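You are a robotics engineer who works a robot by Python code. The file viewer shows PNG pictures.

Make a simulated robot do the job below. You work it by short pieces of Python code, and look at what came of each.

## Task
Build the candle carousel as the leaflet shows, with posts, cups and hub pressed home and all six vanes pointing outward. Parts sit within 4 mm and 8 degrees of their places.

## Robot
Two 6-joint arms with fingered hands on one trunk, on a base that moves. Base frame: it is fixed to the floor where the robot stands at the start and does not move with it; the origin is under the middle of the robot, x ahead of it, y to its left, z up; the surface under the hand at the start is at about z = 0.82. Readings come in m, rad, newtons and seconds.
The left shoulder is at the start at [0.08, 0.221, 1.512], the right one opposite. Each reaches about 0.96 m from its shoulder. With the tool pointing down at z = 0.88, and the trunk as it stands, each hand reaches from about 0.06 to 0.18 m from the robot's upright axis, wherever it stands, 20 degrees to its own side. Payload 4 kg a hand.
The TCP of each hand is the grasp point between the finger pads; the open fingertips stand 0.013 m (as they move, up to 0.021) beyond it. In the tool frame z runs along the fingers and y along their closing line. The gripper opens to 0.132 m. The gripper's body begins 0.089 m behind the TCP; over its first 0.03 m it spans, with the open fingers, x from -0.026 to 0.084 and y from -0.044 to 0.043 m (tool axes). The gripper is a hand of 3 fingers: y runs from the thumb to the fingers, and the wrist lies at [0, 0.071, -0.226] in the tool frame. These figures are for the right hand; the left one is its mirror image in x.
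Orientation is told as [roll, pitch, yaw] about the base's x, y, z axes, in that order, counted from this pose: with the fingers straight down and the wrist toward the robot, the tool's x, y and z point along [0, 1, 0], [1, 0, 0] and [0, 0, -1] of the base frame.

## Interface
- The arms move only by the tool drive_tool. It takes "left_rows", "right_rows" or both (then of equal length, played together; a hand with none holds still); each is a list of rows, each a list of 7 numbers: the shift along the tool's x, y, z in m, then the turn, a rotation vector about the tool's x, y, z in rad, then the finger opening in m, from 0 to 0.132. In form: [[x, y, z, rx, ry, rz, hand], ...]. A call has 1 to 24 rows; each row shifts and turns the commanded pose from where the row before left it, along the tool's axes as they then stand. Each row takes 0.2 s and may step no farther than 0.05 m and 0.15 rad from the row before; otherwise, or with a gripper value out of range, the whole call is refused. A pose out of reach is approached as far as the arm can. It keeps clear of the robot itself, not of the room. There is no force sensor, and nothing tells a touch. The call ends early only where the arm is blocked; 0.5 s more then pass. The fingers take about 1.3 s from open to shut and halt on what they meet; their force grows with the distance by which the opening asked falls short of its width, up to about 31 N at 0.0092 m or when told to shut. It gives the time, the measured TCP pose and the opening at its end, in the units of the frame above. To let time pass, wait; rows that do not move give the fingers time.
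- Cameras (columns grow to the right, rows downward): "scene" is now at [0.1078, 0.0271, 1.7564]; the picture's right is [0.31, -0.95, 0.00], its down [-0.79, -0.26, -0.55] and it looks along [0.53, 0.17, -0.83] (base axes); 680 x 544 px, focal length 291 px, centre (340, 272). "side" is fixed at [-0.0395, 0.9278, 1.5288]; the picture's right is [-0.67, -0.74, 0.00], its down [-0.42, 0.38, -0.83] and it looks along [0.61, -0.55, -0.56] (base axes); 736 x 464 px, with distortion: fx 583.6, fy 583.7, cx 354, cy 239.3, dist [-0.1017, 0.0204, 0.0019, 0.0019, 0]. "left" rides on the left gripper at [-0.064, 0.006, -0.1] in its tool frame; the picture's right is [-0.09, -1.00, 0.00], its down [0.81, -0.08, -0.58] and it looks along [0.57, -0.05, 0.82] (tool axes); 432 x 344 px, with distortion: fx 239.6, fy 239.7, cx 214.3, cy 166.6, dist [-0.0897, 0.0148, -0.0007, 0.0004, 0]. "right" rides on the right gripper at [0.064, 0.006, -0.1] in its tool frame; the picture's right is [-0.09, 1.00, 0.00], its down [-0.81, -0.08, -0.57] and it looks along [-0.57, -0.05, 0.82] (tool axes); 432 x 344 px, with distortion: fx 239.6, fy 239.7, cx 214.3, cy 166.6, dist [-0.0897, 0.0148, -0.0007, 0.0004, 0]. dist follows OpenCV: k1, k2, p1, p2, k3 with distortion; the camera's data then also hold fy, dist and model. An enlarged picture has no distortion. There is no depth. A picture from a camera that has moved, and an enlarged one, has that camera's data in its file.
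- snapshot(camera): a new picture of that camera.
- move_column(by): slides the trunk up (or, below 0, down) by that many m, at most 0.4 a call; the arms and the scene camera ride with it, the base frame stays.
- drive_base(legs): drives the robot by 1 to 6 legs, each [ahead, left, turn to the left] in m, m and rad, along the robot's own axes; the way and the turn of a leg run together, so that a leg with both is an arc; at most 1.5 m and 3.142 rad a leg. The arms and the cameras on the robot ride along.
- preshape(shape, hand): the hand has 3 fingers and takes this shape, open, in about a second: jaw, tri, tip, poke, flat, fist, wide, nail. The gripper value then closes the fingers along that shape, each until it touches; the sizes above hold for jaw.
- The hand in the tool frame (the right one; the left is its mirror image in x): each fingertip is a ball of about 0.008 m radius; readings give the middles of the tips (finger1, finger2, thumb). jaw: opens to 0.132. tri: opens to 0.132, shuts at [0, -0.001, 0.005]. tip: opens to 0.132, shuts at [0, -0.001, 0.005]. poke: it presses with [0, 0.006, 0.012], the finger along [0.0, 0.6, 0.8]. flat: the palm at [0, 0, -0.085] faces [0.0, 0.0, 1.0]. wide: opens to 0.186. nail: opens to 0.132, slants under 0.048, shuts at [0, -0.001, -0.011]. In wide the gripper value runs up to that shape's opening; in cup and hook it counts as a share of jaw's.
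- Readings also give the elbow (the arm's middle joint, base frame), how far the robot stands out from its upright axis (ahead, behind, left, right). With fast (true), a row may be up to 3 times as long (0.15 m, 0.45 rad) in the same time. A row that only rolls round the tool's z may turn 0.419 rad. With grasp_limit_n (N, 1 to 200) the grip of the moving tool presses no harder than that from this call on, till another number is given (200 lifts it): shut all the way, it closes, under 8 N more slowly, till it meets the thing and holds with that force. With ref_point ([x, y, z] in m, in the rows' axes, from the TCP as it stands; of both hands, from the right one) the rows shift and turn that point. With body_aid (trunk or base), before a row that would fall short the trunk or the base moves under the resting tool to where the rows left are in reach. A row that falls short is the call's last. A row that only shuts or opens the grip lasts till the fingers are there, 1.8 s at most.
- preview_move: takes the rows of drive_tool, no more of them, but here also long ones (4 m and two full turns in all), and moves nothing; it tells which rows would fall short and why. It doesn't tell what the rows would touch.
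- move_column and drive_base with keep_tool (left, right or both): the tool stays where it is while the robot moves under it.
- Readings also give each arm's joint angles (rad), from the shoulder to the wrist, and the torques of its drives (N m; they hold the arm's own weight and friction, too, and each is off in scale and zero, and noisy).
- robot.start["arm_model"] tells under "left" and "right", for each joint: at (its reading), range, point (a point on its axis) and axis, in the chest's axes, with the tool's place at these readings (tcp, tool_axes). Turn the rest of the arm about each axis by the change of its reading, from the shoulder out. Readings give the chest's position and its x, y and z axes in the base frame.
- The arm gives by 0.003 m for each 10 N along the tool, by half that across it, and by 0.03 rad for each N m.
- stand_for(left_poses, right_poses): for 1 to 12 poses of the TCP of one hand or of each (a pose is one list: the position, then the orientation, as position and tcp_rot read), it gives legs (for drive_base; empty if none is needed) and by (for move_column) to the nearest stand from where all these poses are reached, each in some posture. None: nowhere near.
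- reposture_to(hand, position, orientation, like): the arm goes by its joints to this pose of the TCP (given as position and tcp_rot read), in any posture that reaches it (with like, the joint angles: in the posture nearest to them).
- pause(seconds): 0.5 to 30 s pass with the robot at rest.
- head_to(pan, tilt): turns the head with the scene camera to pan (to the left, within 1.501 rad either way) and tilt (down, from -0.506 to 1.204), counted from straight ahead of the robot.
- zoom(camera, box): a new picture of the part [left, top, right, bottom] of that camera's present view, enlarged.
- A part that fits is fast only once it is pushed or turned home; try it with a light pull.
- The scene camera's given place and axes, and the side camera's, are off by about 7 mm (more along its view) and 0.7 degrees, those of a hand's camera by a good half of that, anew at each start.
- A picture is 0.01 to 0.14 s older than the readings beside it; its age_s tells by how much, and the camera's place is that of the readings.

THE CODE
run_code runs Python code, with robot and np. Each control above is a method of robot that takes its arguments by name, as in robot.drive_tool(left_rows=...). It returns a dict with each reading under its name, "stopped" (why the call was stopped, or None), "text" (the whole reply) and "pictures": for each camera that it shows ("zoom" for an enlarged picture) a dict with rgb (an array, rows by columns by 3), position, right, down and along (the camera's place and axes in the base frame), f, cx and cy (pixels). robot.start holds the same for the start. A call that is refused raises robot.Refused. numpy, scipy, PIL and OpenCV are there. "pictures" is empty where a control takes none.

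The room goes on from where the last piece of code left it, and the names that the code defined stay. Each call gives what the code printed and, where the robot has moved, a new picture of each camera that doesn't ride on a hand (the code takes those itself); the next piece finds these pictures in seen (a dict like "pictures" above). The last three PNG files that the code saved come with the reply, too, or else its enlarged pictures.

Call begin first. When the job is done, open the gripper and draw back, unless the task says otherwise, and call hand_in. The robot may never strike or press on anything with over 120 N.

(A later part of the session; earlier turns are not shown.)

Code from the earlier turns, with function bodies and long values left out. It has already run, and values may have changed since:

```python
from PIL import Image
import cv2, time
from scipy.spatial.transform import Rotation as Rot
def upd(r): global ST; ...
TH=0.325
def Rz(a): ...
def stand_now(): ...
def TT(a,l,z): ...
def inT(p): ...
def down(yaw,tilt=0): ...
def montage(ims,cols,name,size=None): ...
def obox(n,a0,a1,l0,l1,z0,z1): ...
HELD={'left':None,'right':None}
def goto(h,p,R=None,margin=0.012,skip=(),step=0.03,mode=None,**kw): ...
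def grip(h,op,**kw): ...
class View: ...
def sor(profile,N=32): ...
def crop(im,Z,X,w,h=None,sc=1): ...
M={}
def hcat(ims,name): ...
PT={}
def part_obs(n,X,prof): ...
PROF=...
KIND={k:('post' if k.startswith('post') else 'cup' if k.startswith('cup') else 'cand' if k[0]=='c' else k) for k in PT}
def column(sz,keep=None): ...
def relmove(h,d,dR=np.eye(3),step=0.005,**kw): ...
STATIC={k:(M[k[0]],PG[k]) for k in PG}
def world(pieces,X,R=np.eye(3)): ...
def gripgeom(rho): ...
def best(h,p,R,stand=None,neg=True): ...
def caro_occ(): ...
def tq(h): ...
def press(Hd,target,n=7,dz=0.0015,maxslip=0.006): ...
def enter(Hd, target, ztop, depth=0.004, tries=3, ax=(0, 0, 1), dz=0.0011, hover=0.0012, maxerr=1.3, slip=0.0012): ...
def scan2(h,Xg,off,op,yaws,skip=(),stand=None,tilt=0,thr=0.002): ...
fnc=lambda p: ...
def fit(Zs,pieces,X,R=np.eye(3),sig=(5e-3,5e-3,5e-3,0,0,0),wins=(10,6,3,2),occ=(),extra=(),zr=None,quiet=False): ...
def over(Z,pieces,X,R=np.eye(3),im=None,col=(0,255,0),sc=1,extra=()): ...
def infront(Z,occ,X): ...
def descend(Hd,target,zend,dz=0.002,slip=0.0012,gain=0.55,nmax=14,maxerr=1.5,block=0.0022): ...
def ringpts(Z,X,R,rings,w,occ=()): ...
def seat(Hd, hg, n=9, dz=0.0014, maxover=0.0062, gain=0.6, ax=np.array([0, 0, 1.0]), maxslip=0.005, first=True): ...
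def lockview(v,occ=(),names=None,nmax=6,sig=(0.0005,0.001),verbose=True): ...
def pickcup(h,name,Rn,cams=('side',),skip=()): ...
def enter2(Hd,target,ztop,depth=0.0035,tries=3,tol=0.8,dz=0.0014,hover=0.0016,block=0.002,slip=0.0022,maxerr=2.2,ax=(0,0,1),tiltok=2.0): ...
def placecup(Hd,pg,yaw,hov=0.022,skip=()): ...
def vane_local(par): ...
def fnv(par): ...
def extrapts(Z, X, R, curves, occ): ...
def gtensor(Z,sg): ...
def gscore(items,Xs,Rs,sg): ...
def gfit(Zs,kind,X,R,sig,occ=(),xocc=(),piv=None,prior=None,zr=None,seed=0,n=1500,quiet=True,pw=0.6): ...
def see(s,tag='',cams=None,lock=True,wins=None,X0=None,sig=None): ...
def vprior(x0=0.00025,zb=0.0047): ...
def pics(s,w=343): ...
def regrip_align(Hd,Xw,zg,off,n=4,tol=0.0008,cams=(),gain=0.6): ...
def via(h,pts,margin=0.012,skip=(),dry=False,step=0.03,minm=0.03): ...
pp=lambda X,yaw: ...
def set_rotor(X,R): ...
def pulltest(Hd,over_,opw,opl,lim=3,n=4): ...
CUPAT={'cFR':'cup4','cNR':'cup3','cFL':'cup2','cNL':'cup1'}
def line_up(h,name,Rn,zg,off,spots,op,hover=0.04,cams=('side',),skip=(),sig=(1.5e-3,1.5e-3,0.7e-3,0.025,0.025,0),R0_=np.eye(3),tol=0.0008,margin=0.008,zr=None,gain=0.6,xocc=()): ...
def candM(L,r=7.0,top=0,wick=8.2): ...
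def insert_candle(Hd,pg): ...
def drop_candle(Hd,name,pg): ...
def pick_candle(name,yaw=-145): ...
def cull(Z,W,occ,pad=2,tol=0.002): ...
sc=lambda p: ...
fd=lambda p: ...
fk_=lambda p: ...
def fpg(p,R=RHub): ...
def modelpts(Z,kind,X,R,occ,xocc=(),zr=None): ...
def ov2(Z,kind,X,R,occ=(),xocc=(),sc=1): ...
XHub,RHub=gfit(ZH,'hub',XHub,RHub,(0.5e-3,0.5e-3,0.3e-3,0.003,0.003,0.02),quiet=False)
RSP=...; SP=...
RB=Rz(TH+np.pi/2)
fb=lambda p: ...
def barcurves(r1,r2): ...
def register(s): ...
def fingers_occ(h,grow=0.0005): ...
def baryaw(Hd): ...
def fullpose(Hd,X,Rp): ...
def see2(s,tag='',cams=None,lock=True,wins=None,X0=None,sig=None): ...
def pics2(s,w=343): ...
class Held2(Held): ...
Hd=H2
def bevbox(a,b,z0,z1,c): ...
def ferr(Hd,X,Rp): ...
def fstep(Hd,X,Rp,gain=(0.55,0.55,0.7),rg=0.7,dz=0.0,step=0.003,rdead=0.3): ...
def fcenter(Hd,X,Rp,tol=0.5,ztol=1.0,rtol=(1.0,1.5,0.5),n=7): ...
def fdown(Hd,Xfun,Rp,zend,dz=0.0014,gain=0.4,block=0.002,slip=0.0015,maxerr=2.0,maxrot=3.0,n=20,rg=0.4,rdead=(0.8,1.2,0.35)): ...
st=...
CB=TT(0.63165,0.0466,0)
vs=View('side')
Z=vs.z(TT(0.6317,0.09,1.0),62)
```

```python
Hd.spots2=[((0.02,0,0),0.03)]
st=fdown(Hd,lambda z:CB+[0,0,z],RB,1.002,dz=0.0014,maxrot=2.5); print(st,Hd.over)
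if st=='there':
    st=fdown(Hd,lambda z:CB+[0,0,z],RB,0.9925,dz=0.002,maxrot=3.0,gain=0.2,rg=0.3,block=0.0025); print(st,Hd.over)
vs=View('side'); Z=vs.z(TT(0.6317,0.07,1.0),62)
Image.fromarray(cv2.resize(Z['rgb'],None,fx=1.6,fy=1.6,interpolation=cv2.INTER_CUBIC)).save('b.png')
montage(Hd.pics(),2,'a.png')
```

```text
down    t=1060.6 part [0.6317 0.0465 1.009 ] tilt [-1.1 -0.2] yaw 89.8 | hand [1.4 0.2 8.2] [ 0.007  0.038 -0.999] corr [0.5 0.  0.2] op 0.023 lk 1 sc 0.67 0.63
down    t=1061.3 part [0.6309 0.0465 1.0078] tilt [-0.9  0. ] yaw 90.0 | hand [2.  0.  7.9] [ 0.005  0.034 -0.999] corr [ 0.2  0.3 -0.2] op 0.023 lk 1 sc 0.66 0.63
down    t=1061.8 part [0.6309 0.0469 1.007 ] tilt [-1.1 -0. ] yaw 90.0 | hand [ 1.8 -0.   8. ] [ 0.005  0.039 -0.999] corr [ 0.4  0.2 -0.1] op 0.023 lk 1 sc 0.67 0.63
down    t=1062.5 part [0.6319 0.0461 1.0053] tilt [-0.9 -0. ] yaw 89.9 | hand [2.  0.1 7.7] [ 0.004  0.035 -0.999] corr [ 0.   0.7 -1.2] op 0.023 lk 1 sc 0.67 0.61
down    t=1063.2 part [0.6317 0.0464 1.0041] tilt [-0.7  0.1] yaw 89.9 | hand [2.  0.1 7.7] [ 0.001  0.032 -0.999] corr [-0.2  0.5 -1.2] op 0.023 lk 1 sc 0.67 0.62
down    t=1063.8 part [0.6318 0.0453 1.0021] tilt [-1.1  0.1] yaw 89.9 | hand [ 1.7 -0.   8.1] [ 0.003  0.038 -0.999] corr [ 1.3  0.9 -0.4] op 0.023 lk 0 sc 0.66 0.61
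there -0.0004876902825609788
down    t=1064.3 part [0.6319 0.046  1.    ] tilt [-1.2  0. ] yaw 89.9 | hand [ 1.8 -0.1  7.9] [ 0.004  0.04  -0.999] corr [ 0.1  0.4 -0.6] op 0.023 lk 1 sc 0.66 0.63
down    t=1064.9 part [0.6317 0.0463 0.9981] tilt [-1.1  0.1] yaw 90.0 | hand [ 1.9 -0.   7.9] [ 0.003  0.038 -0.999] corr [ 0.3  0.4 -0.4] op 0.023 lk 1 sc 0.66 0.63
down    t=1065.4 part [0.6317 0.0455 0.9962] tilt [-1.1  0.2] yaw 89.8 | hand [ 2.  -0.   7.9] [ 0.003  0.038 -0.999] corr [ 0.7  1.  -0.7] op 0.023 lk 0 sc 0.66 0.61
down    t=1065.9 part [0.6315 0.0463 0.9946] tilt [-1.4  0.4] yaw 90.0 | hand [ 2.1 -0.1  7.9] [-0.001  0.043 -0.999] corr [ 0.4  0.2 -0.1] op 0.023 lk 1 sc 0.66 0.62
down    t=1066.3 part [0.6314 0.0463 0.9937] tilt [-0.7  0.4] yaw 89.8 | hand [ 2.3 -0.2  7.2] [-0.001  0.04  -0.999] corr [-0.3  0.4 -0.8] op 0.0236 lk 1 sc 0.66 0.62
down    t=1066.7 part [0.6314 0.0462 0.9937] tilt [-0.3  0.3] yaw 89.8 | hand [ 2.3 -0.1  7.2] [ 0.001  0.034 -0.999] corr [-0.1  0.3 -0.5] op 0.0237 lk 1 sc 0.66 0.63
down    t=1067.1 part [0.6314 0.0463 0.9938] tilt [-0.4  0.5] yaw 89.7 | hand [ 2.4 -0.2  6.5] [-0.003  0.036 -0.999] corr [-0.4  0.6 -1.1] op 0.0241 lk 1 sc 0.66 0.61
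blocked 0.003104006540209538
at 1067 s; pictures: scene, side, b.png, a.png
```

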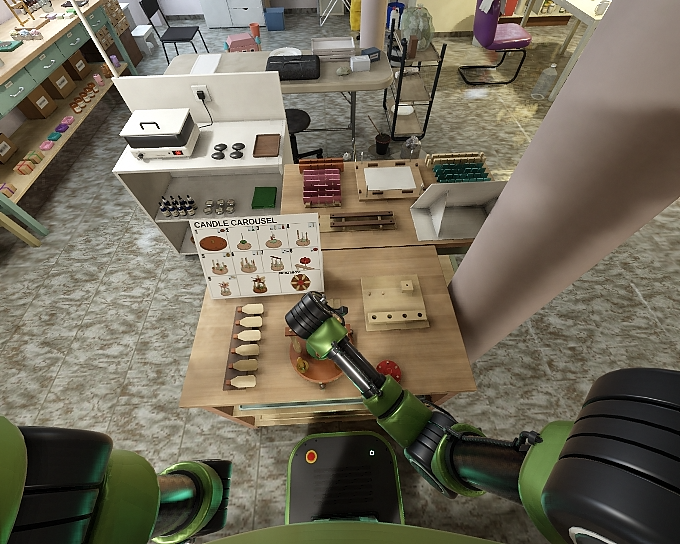

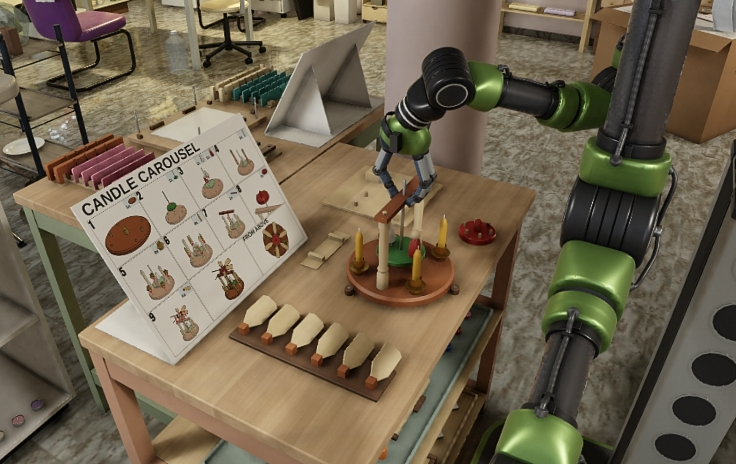

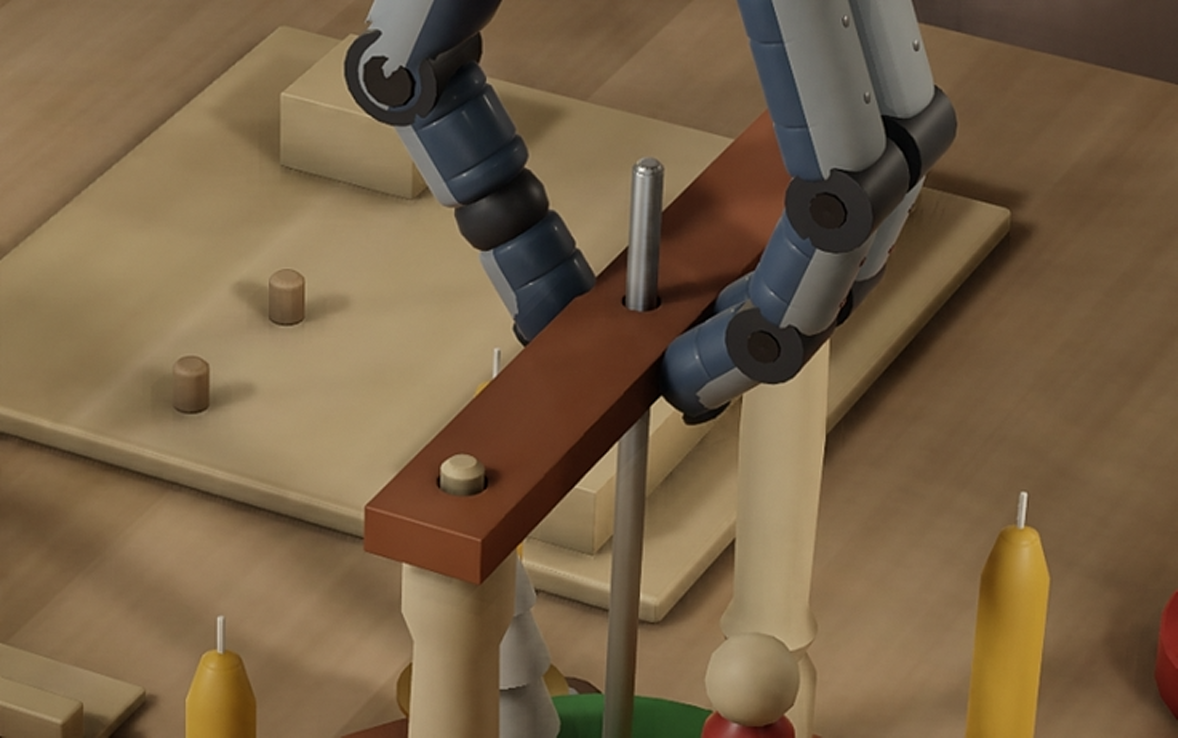

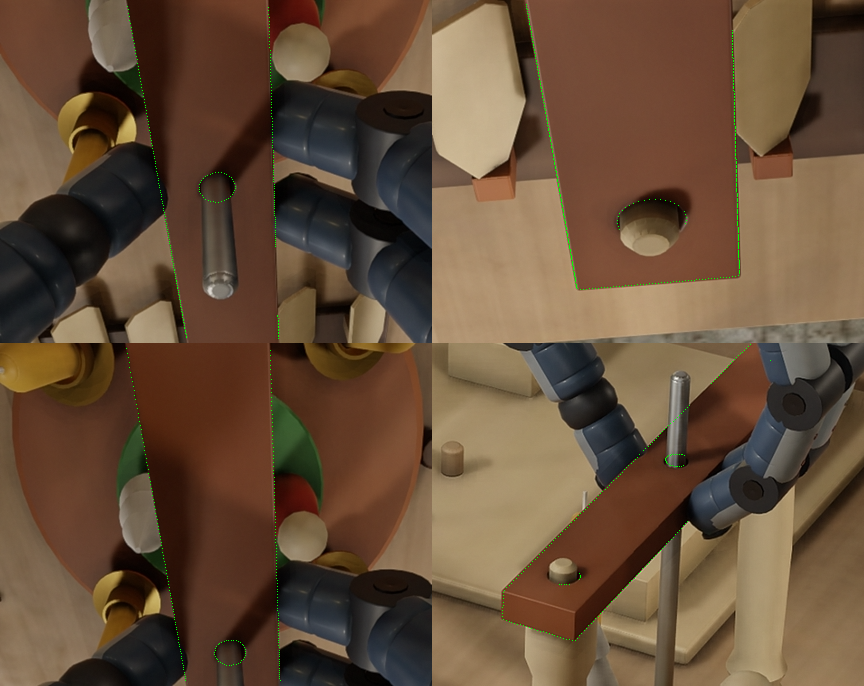

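```python
relmove('right',[0,0,0.002],step=0.002); grip('right',0.04,grasp_limit_n=200); HELD['right']=None; relmove('right',[0,0,0.06],step=0.01)
for k in ('tL','tR'): STATIC.pop(k)
obox('xbar',0.6195,0.644,-0.0455,0.1385,0.9935,1.004)
set_rotor(TT(0.6316,0.0468,0.882),np.eye(3))
goto('right',TT(0.68,0.0,1.085),down(172)); goto('right',TT(0.75,-0.15,1.08),down(150))
vs=View('side'); vc=View('scene'); lockview(vc,caro_occ(),sig=(0.002,0.003))
Zs_=[vs.z(CB+[0,0,1.0],62),vc.z(CB+[0,0,0.97],57)]
XBf,RBf=gfit(Zs_,'bar',CB+[0,0,0.9936],RB,(0.6e-3,0.6e-3,0.6e-3,0.008,0.008,0.004),quiet=False); print(inT(RBf[:,0]))
hcat([ov2(Z,'bar',XBf,RBf) for Z in Zs_],'a.png')
ZL=[vs.z(TT(0.89,0.12,0.875),62),vc.z(TT(0.90,0.2,0.9),57)]
hcat([cv2.resize(Z['rgb'],None,fx=1.4,fy=1.4,interpolation=cv2.INTER_CUBIC) for Z in ZL],'b.png')
```

```text
lock scene ['s3'] [-0.   0.1  0.  -0.  -0.2  0.1] res [-0. -0.]
  gfit [0.6314 0.0475 0.9939] tilt [ 0.2 -0.1] score 0.626 [428, 414]
[0.0006 1.     0.001 ]
at 1074 s; pictures: scene, side, a.png, b.png
```

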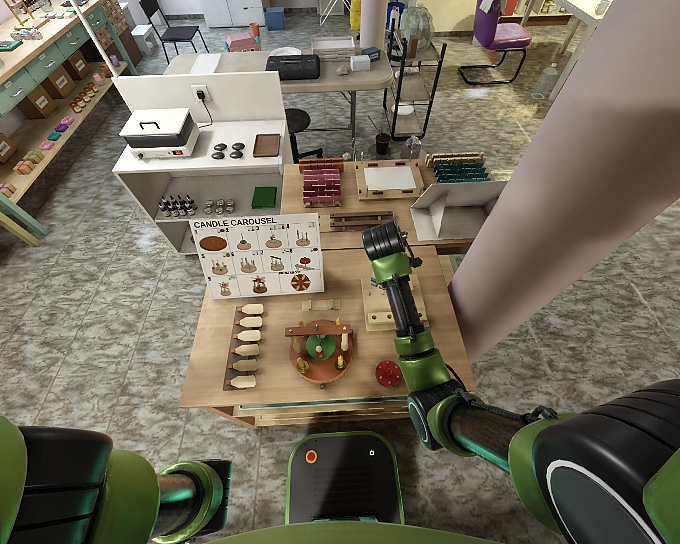

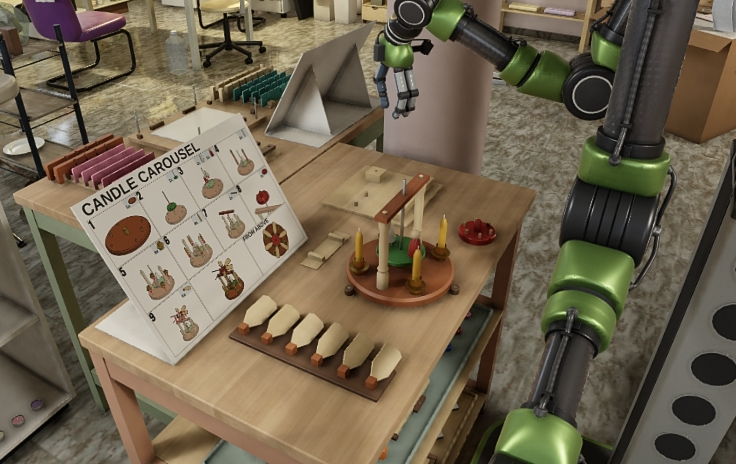

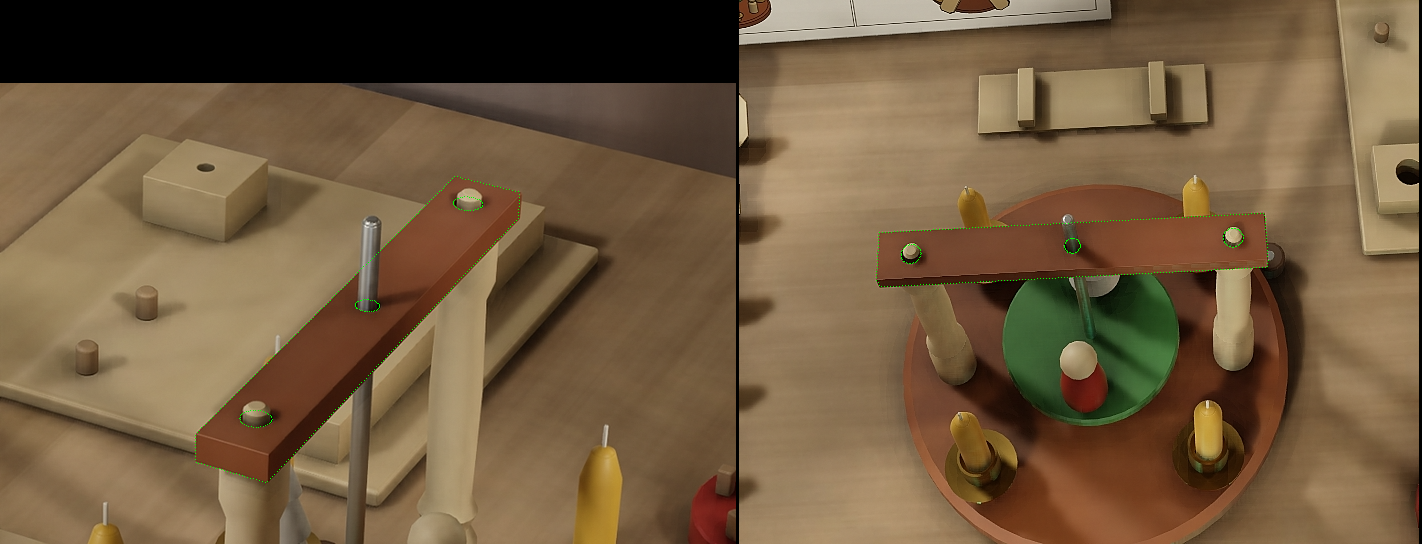

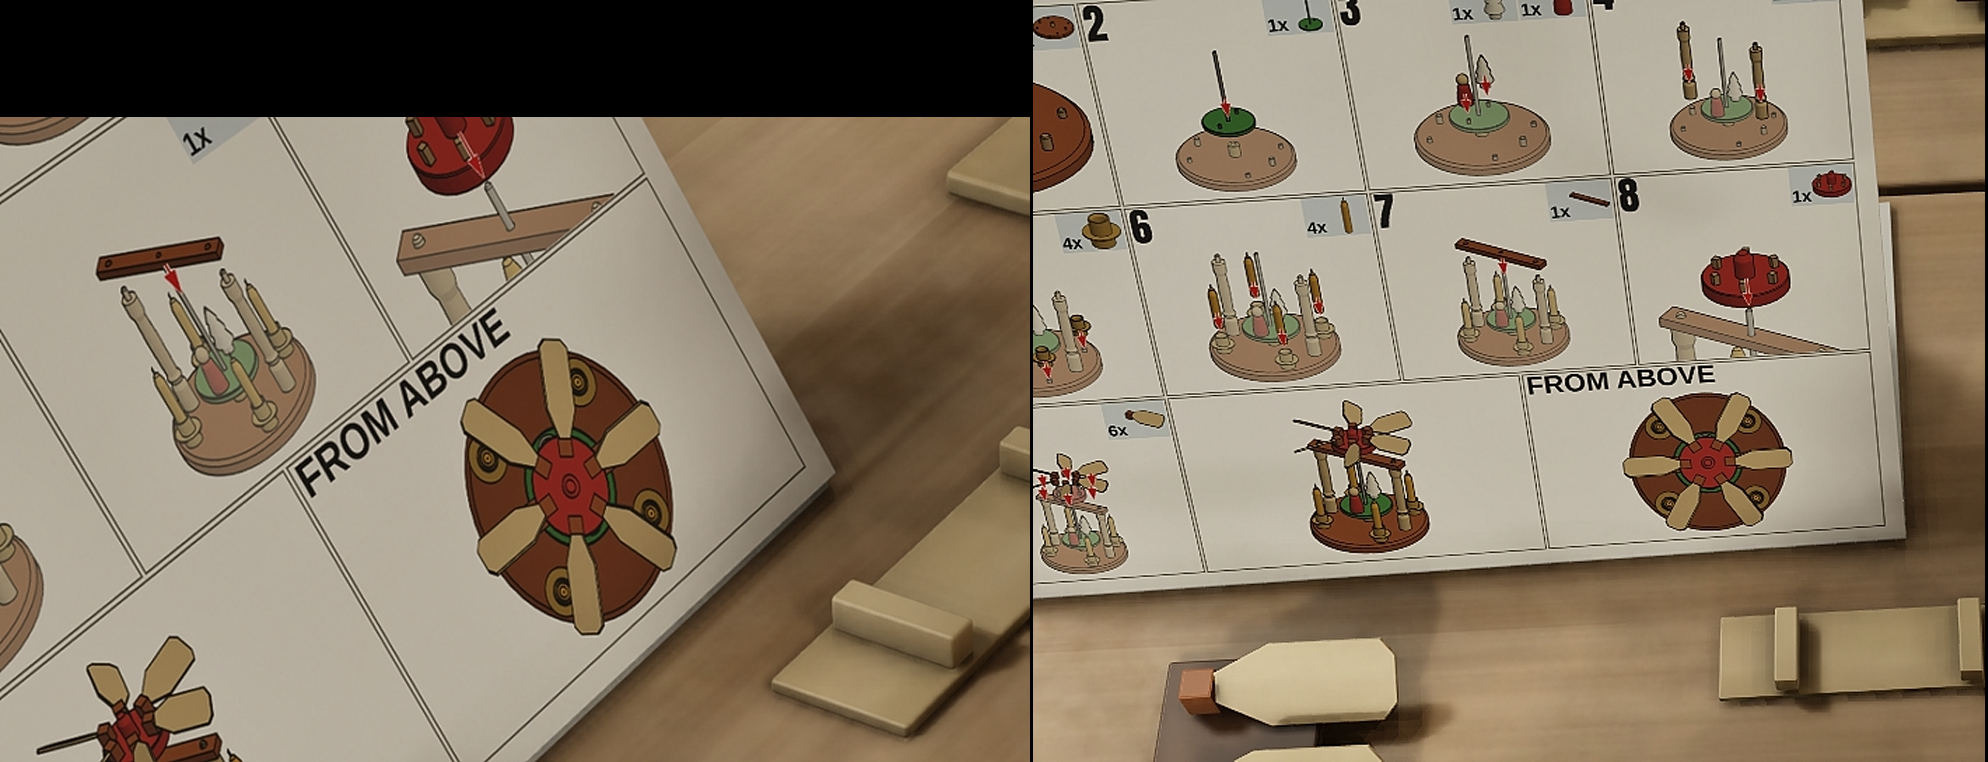

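```python
goto('right',TT(0.70,-0.2,1.06),down(-105),mode='j')
goto('right',TT(0.645,0.03,1.085),down(-115))
v1=View('right'); lockview(v1,fingers_occ('right')+caro_occ()+world(M['bar'],XBf,RBf)); vs=View('side')
X0=TT(0.6314,0.0472,1.0332); Zs_=[v1.z(X0,36),vs.z(X0,62)]
SP,RSP=gfit(Zs_,'sptop',X0,np.eye(3),(0.8e-3,0.8e-3,0.6e-3,0.003,0.003,0),occ=fingers_occ('right'),piv=(0,0,0),zr=(-0.024,1),quiet=False)
ims=[crop(ov2(Z,'sptop',SP,RSP,sc=2),Z,SP,500,sc=2) for Z in Zs_]
xo=world(M['bar'],XBf,RBf)+sum([world(M[KIND[k]],PT[k]) for k in ('post1','post2','c1','c2','c3','c4')],[])
Zf=[vs.z(PT['fig']+[0,0,0.025],62),vc.z(PT['fig']+[0,0,0.025],57)]
Xf,_=gfit(Zf,'fig',PT['fig']+TT(0.0012,-0.0005,0.001),np.eye(3),(1.5e-3,2e-3,0.8e-3,0.01,0.01,0),xocc=xo,quiet=False)
d=inT(Xf)-[0.6316,0.0468,0]; ROTANG=np.degrees(np.arctan2(-d[1],-d[0])); print('rotor angle',ROTANG)
ims+=[crop(ov2(Z,'fig',Xf,np.eye(3),xocc=xo,sc=2),Z,Xf+[0,0,0.025],500,sc=2) for Z in Zf]
montage(ims,4,'a.png')
```

```text
lock right ['s3'] [-0.2 -0.1  0.1 -0.4  0.2  0.1] res [0.1 0.3]
  gfit [0.6316 0.0473 1.032 ] tilt [0. 0.] score 0.659 [135, 58]
  gfit [0.6022 0.0496 0.8809] tilt [ 0.1 -0.1] score 0.668 [123, 78]
rotor angle -5.487143841362864
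at 1088 s; pictures: scene, side, a.png
```

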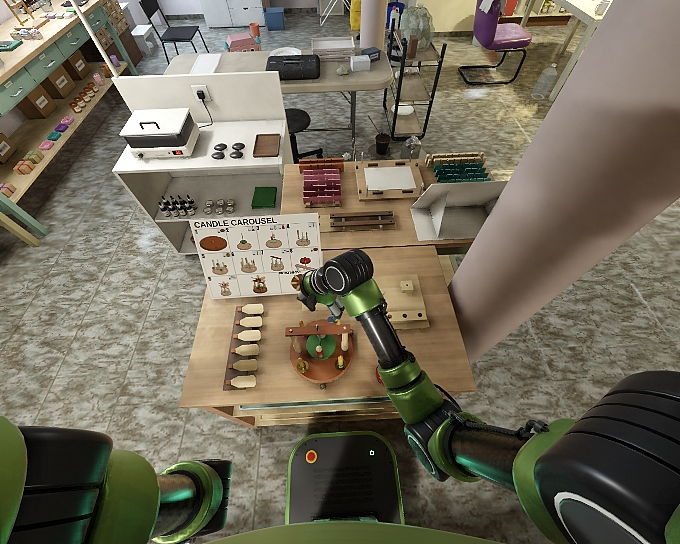

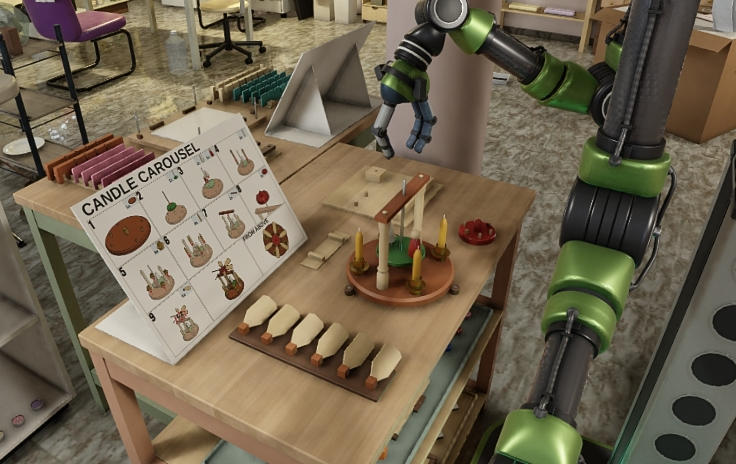

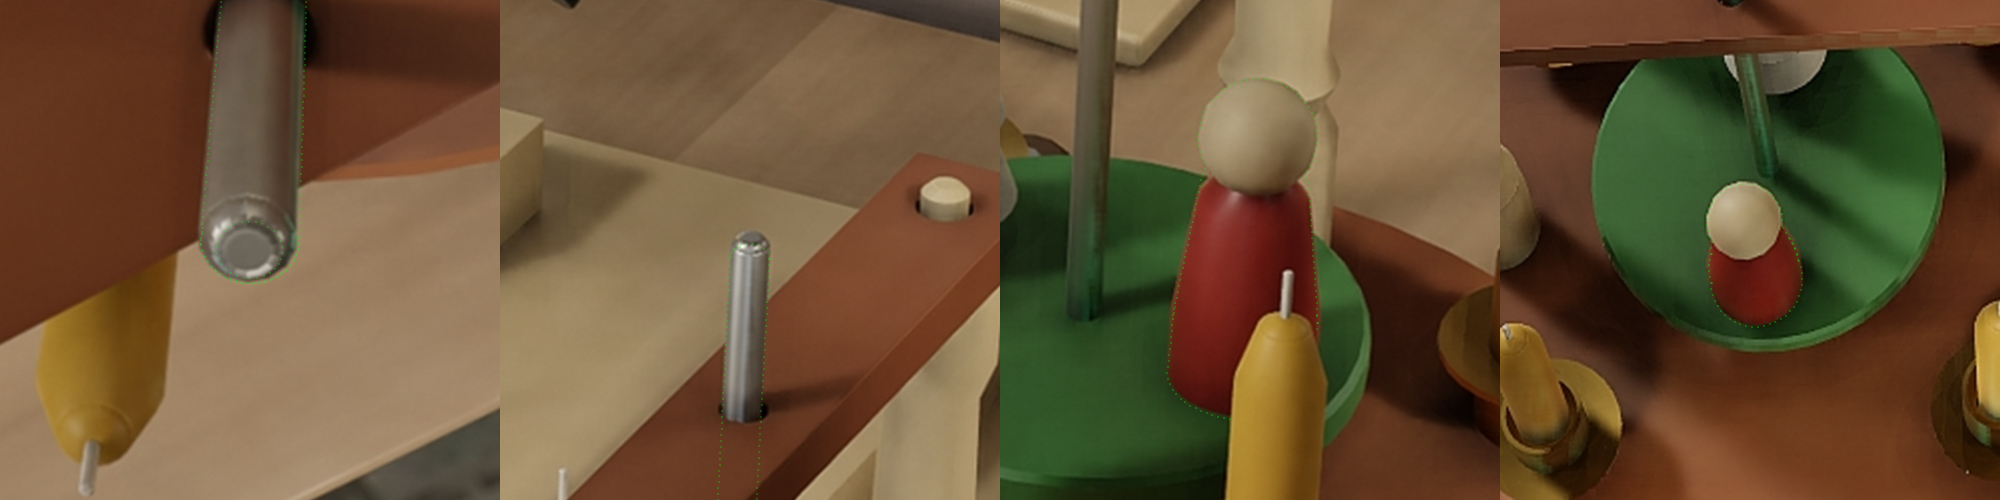

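```python
PT['fig']=Xf; part_obs('fig',Xf,PROF['fig'])
x,y,hd,s0=stand_now()
for sz in (1.54,1.58):
    print(sz,[(yw,round(best('right',TT(0.6316,0.047,1.06),down(yw),(x,y,hd,sz))[0],2)) for yw in (-125,-65)],best('right',XHub+[0,0,0.035],down(-92),(x,y,hd,sz))[0])
print(gripgeom(0.0173)); offH=np.array([0.0002,gripgeom(0.0173)[1],0.0047])
goto('right',TT(0.60,-0.12,1.07),down(-100)); column(1.575,keep='right')
goto('right',TT(0.55,-0.16,0.95),down(-92))
spH=[((0,0,0.018),0.058)]
Hd=line_up('right','hub',down(-92),0.031,offH,spH,0.021,hover=0.035,sig=(1e-3,1e-3,0.4e-3,0.003,0.003,0.01),R0_=RHub,xocc=caro_occ())
montage([cv2.resize(i,None,fx=1.8,fy=1.8,interpolation=cv2.INTER_CUBIC) for i in Hd.pics()],2,'a.png')
```

```text
1.54 [(-125, np.float64(0.18)), (-65, np.float64(0.15))] 0.41112455231276795
1.58 [(-125, np.float64(0.21)), (-65, np.float64(0.23))] 0.4159001985948435
(np.float64(0.013161540835707274), np.float64(0.0024192295821463625))
hover    t=1095.5 part [ 0.5454 -0.1618  0.8194] tilt [-0.2 -0.1] | in hand [-0.9  4.6 69.5] [ 0.001 -0.003 -1.   ] op 0.0207 lk 0 sc 0.62
align    t=1096.9 part [ 0.5452 -0.1618  0.8199] tilt [-0.1 -0.1] | in hand [ 2.3  0.3 35.8] [-0.    -0.001 -1.   ] op 0.0207 lk 0 sc 0.64
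    err [ 2.2042  2.0952 -0.0461]
align    t=1097.5 part [ 0.5454 -0.1616  0.8198] tilt [-0.1 -0.1] | in hand [ 0.4  2.  35.9] [-0.001 -0.002 -1.   ] op 0.0207 lk 0 sc 0.61
    err [ 0.2362  0.5034 -0.1883]
at 1097 s; pictures: scene, side, a.png
```

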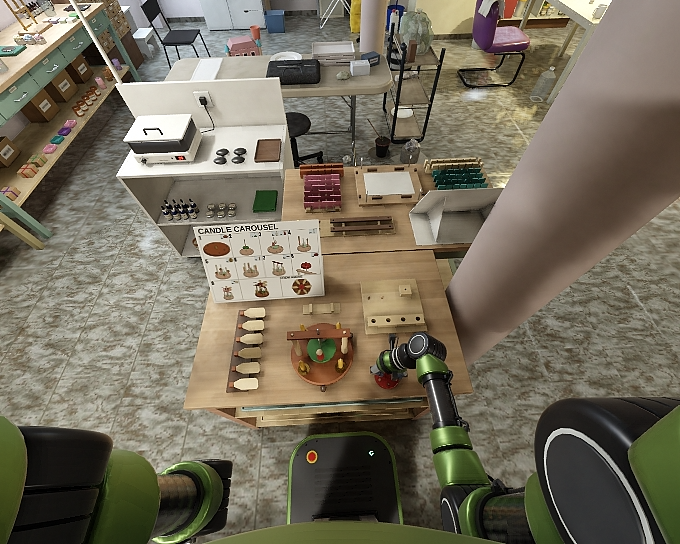

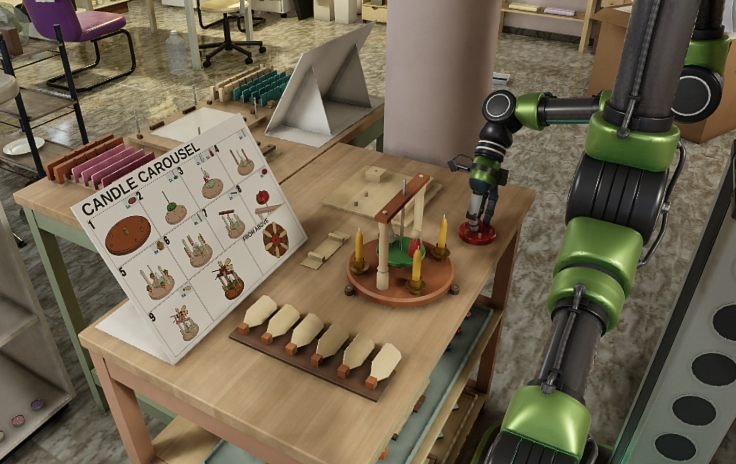

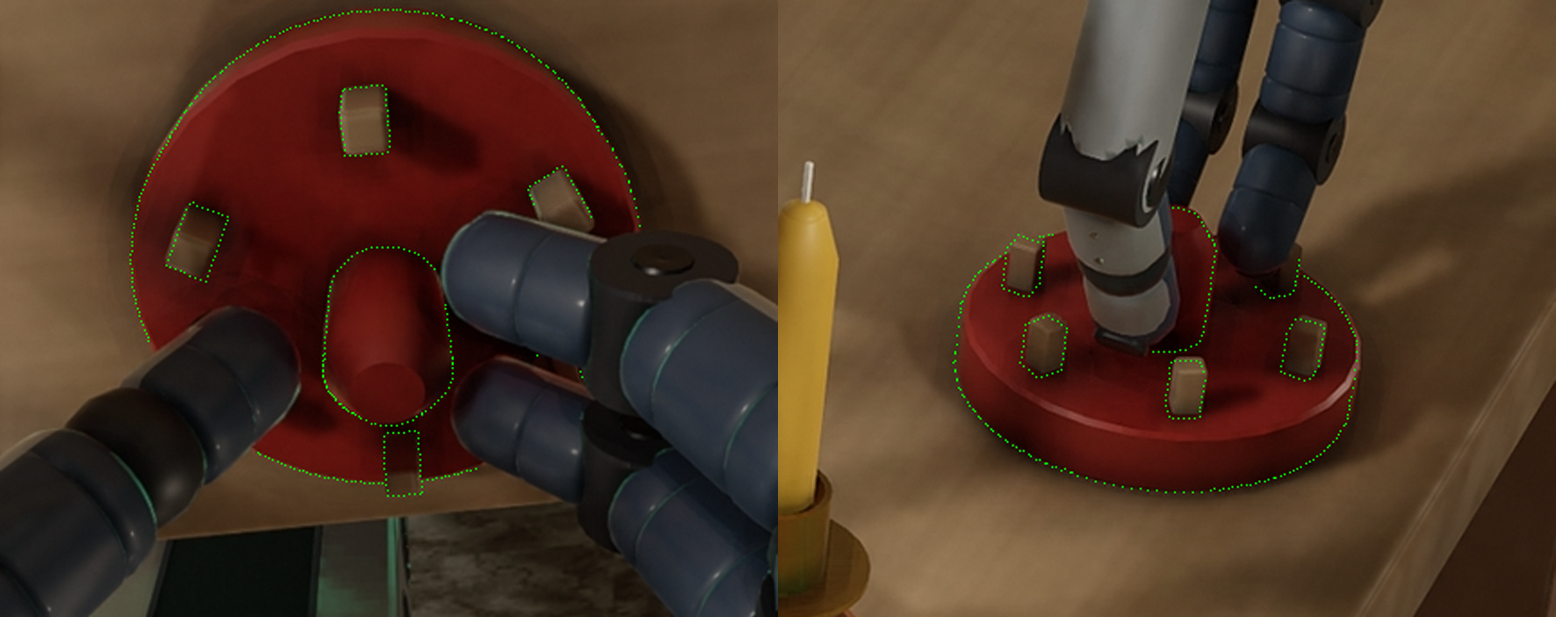

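```python
grip('right',0.017,grasp_limit_n=200); print(grip('right',0.007,grasp_limit_n=18)); upd(robot.pause(seconds=0.5))
H2=Held2('right','hub',Hd.o,Hd.Rh,spH); H2.spots2=[((0,0,0.012),0.03)]; H2.sig=(0.8e-3,0.8e-3,0.8e-3,0.025,0.025,0.015); H2.sig2=(0.8e-3,0.8e-3,0.8e-3,0.004,0.004,0.004); H2.xocc=caro_occ(); Hd=H2
Hd.see('closed'); relmove('right',[0,0,0.02],step=0.005); part_obs('hub',None,None); Hd.see('lift'); Hd.see('lift')
montage([cv2.resize(i,None,fx=1.8,fy=1.8,interpolation=cv2.INTER_CUBIC) for i in Hd.pics()],2,'a.png')
```

```text
0.01
closed  t=1099.6 part [ 0.5452 -0.1621  0.8214] tilt [-0.3 -1.2] yaw -2.5 | hand [ 1.   2.  34.9] [-0.001  0.016 -1.   ] corr [-0.7 -0.5  0.7] op 0.01 lk 0 sc 0.65 0.64
lift    t=1100.8 part [ 0.5453 -0.1602  0.842 ] tilt [-0.1 -1.2] yaw -2.6 | hand [ 0.9  1.8 35. ] [ 0.     0.018 -1.   ] corr [-0.9 -0.6  0.4] op 0.0095 lk 0 sc 0.64 0.63
lift    t=1100.8 part [ 0.5454 -0.1602  0.8419] tilt [-0.1 -1.1] yaw -2.5 | hand [ 0.9  1.9 35. ] [ 0.001  0.015 -1.   ] corr [-0.9 -0.4  0.3] op 0.0095 lk 0 sc 0.64 0.63
at 1101 s; pictures: scene, side, a.png
```

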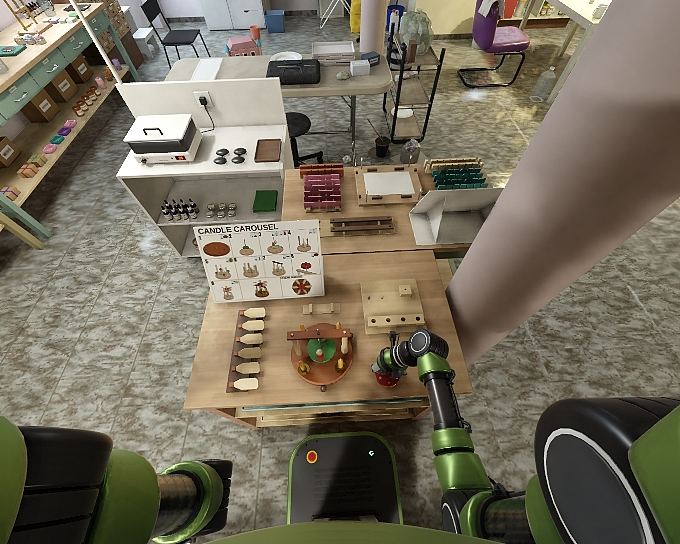

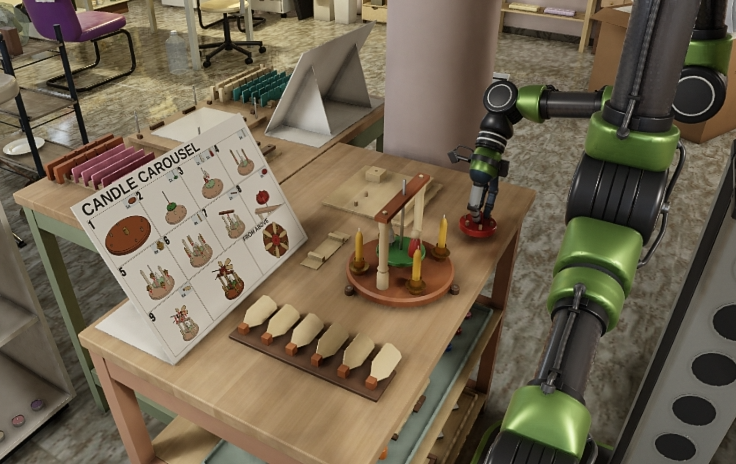

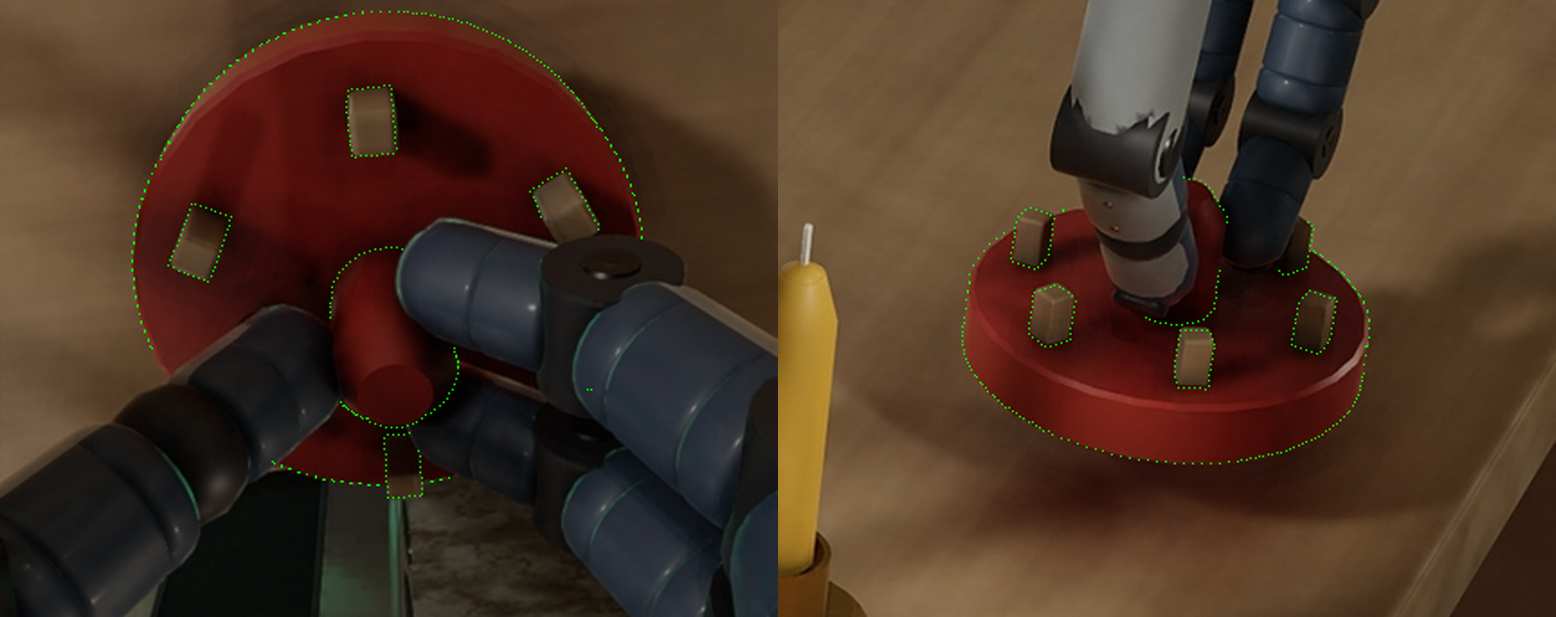

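```python
RHt=Rz(TH+np.radians(ROTANG-30))
via('right',[fullpose(Hd,TT(0.57,-0.17,0.93),Rz(TH+np.radians(-10))),fullpose(Hd,TT(0.63,-0.15,1.048),Rz(TH+np.radians(-25))),fullpose(Hd,SP+[0,0,0.016],RHt)],margin=0.008)
Hd.xocc=caro_occ()+world(M['bar'],XBf,RBf)
Hd.see('over'); print(Hd.views['right'].used)
ok=fcenter(Hd,SP+[0,0,0.003],RHt,tol=0.6,rtol=(1.0,1.0,2.0))
montage([cv2.resize(i,None,fx=1.8,fy=1.8,interpolation=cv2.INTER_CUBIC) for i in Hd.pics()],2,'a.png')
```

```text
leg [ 0.5695 -0.1674  0.9649] (0.0271, 'table') 0.41 0.02
   leg [ 0.6302 -0.1474  1.0829] (0.0717, 'xbar') 0.356 0.03
   leg [0.6322 0.0499 1.0829] (0.0138, 'rotor#s5') 0.181 0.03
over    t=1106.5 part [0.6296 0.0466 1.0452] tilt [0.4 0.9] yaw -36.2 | hand [ 1.3  2.1 35.3] [-0.004 -0.003 -1.   ] corr [ 0.1 -0.6  1.3] op 0.0087 lk 0 sc 0.65 0.64
[]
centre  t=1107.5 part [0.6309 0.0464 1.0377] tilt [0.6 0.6] yaw -36.5 | hand [ 1.3  2.1 35.2] [-0.003 -0.009 -1.   ] corr [-0.2 -0.5  0.5] op 0.0088 lk 0 sc 0.66 0.65
centre  t=1108.0 part [0.6317 0.0474 1.0357] tilt [0.  0.3] yaw -36.5 | hand [ 1.3  2.  35.1] [-0.004 -0.002 -1.   ] corr [-0.1 -0.5  0.7] op 0.0088 lk 0 sc 0.66 0.64
   centred [0.1268 0.1098 0.7539] [-0.3279  0.0363 -1.0022]
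at 1108 s; pictures: scene, side, a.png
```

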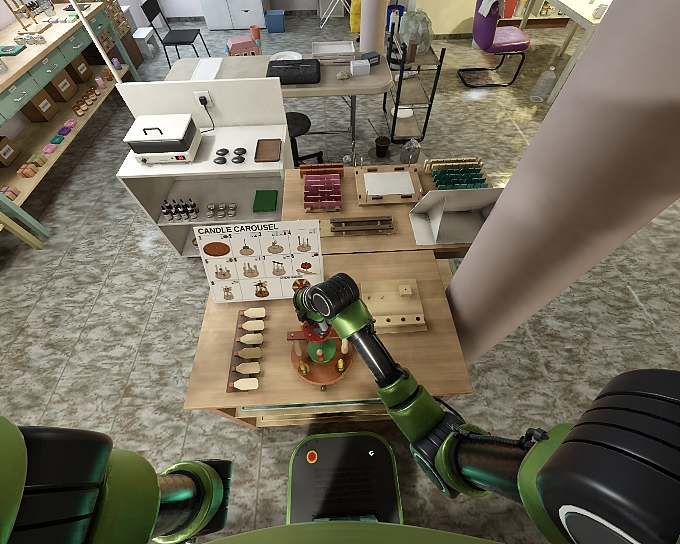

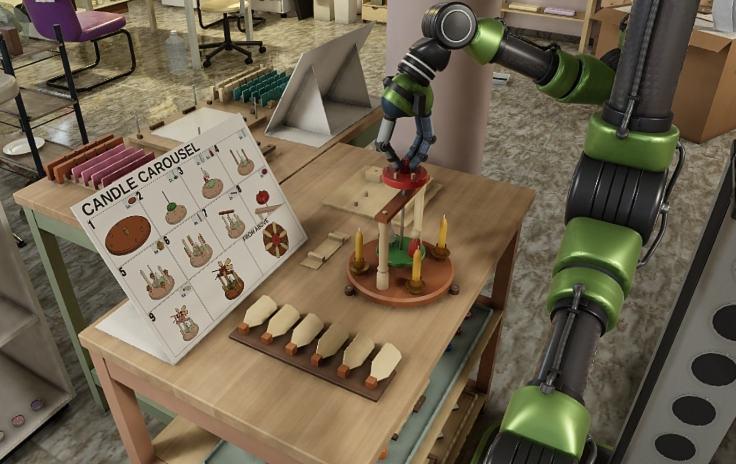

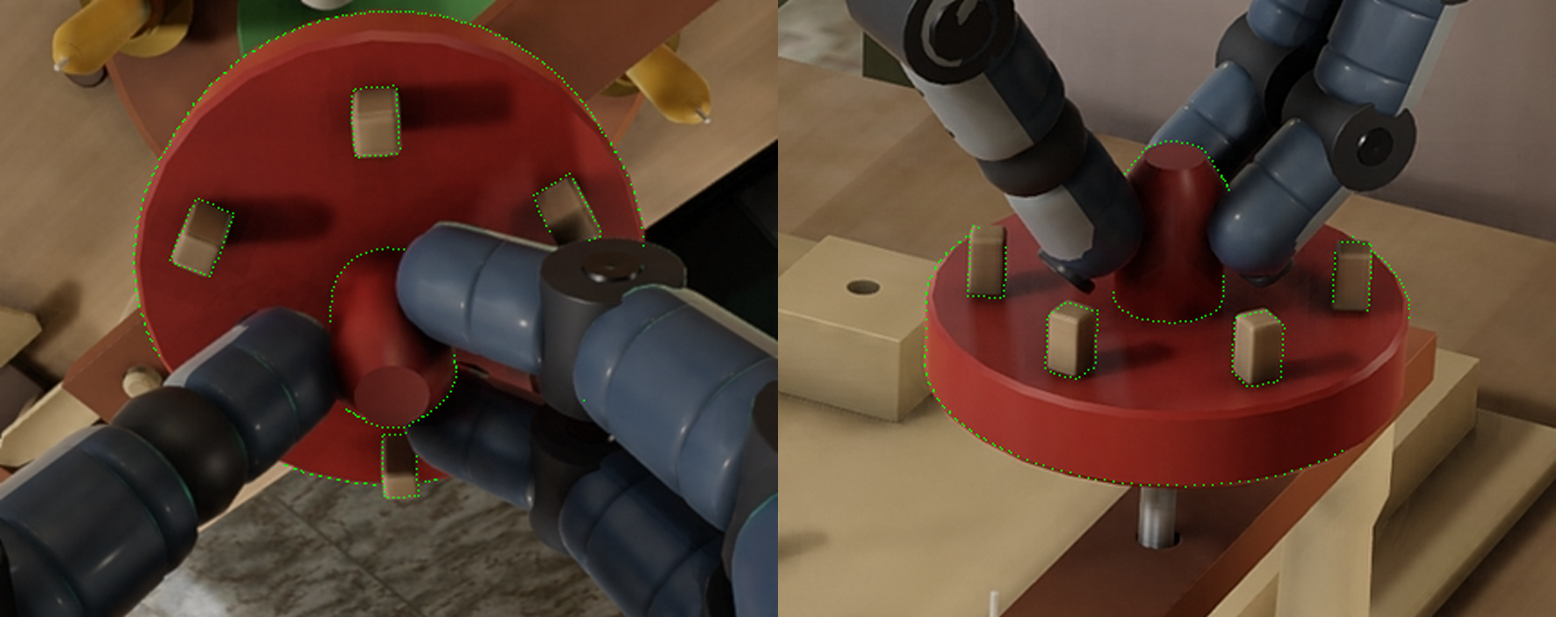

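```python
st=fdown(Hd,lambda z:np.r_[SP[:2],z],RHt,SP[2]-0.005,rdead=(0.8,0.8,2.0),maxrot=3.5); print(st,Hd.over)
if st=='there':
    st=fdown(Hd,lambda z:np.r_[SP[:2],z],RHt,1.006,dz=0.0018,gain=0.25,rg=0.3,rdead=(0.8,0.8,2.0),maxrot=3.5,block=0.003,slip=0.002); print(st,Hd.over)
montage([cv2.resize(i,None,fx=1.8,fy=1.8,interpolation=cv2.INTER_CUBIC) for i in Hd.pics()],2,'a.png')
```

```text
down    t=1108.4 part [0.631  0.0477 1.0349] tilt [0.  0.1] yaw -36.5 | hand [ 1.2  1.9 35.2] [-0.003  0.001 -1.   ] corr [-0.4 -0.1 -0.1] op 0.0088 lk 0 sc 0.66 0.65
down    t=1109.0 part [0.6308 0.0469 1.0335] tilt [0.4 0.7] yaw -36.4 | hand [ 1.3  2.2 35.1] [-0.002 -0.013 -1.   ] corr [-0.2 -0.6  0.8] op 0.0091 lk 0 sc 0.66 0.65
down    t=1109.6 part [0.6317 0.0474 1.0333] tilt [-0.2  1.6] yaw -36.4 | hand [ 1.7  2.4 34.8] [-0.017 -0.02  -1.   ] corr [ 0.4 -0.5  1. ] op 0.0092 lk 0 sc 0.66 0.65
down    t=1110.3 part [0.6314 0.0465 1.0335] tilt [-1.6  0.9] yaw -36.5 | hand [ 2.4  2.3 34.4] [-0.036 -0.005 -0.999] corr [-0.  -0.5  0.4] op 0.0105 lk 0 sc 0.66 0.65
blocked 0.0026060911968516847
at 1110 s; pictures: scene, side, a.png
```

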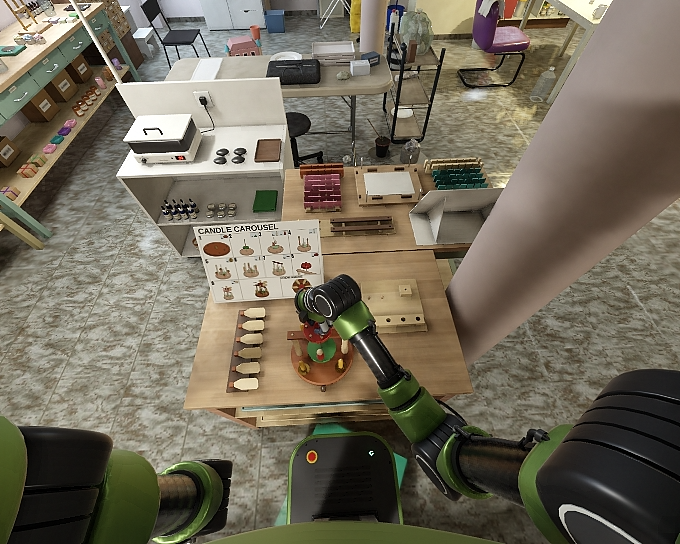

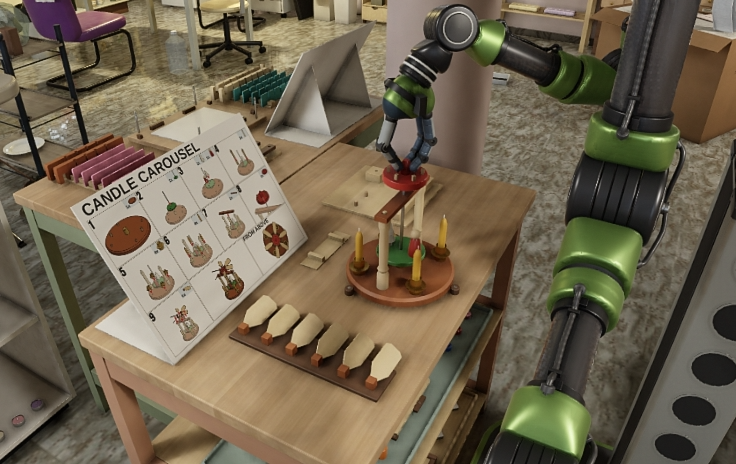

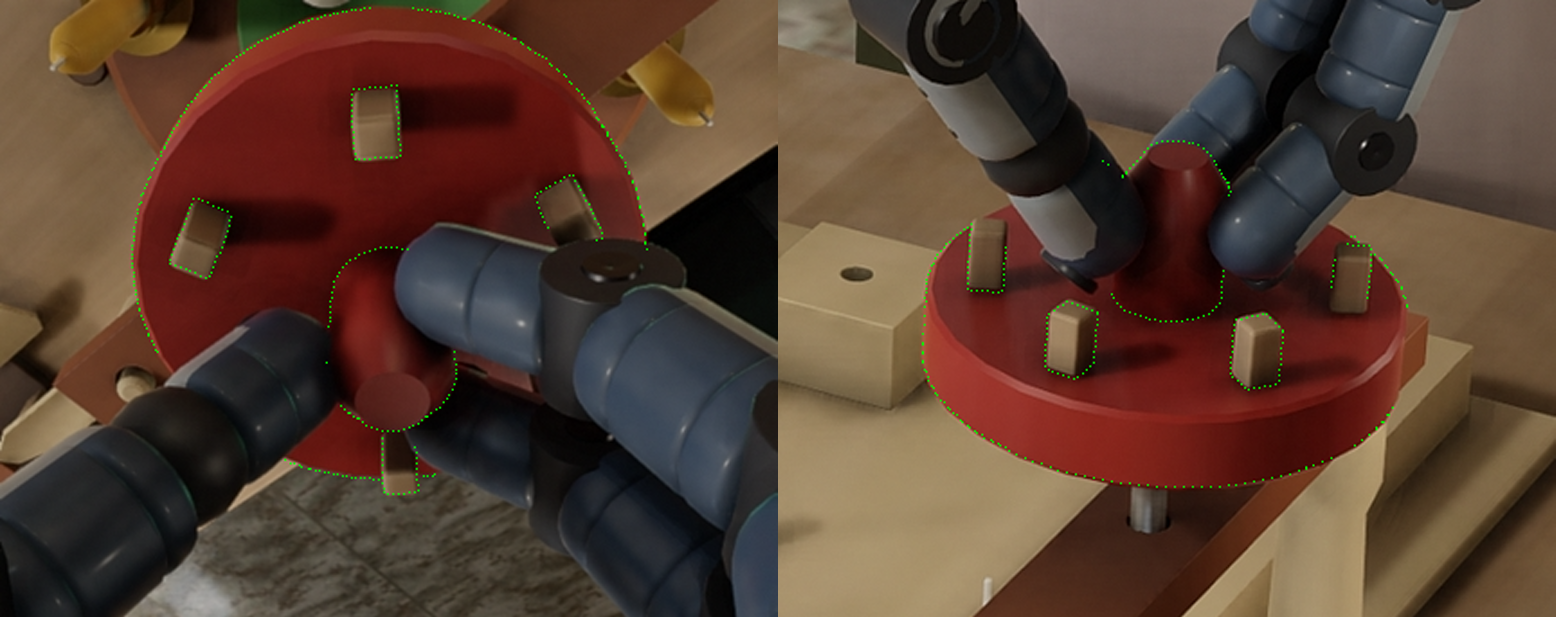

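```python
relmove('right',[0,0,0.0075],step=0.003)
Hd.cams=('side','scene'); Hd.see('backoff'); print(Hd.views['scene'].used)
M['rod']=sor([(0.003,-0.148),(0.003,0)])
def see_rod(Hd,cams=('side','scene'),show=False):
    global SP,RSP
    xo=world(M['bar'],XBf,RBf)+world(M['hub'],Hd.X,Hd.R)+sum([world(M[KIND[k]],PT[k]) for k in ('post1','post2','c1','c2','c3','c4','fig')],[])
    Zs=[Hd.views[c].z(CB+[0,0,0.975],62 if c=='side' else 57) for c in cams]
    X,R=gfit(Zs,'rod',SP,RSP,(0.3e-3,0.3e-3,0,0.006,0.006,0),xocc=xo,piv=(0,0,-0.18),zr=(-0.145,-0.002),quiet=False,pw=0.3); SP,RSP=np.r_[X[:2],1.033],R
    return [crop(ov2(Z,'rod',X,R,xocc=xo,sc=2),Z,CB+[0,0,0.975],600,900,sc=2) for Z in Zs]
ims=see_rod(Hd)
montage(ims,2,'b.png'); montage([cv2.resize(i,None,fx=1.5,fy=1.5,interpolation=cv2.INTER_CUBIC) for i in Hd.pics()],3,'a.png')
```

```text
backoff t=1111.3 part [0.631  0.0492 1.0387] tilt [-0.6 -0.8] yaw -36.6 | hand [ 1.4  1.8 34.6] [-0.008  0.007 -1.   ] corr [-0.5  1.2  0.9] op 0.0104 lk 1 sc 0.65 0.61
['s3']
  gfit [0.6322 0.0458 1.032 ] tilt [ 0.1 -0.4] score 0.664 [155, 20]
at 1111 s; pictures: scene, side, b.png, a.png
```

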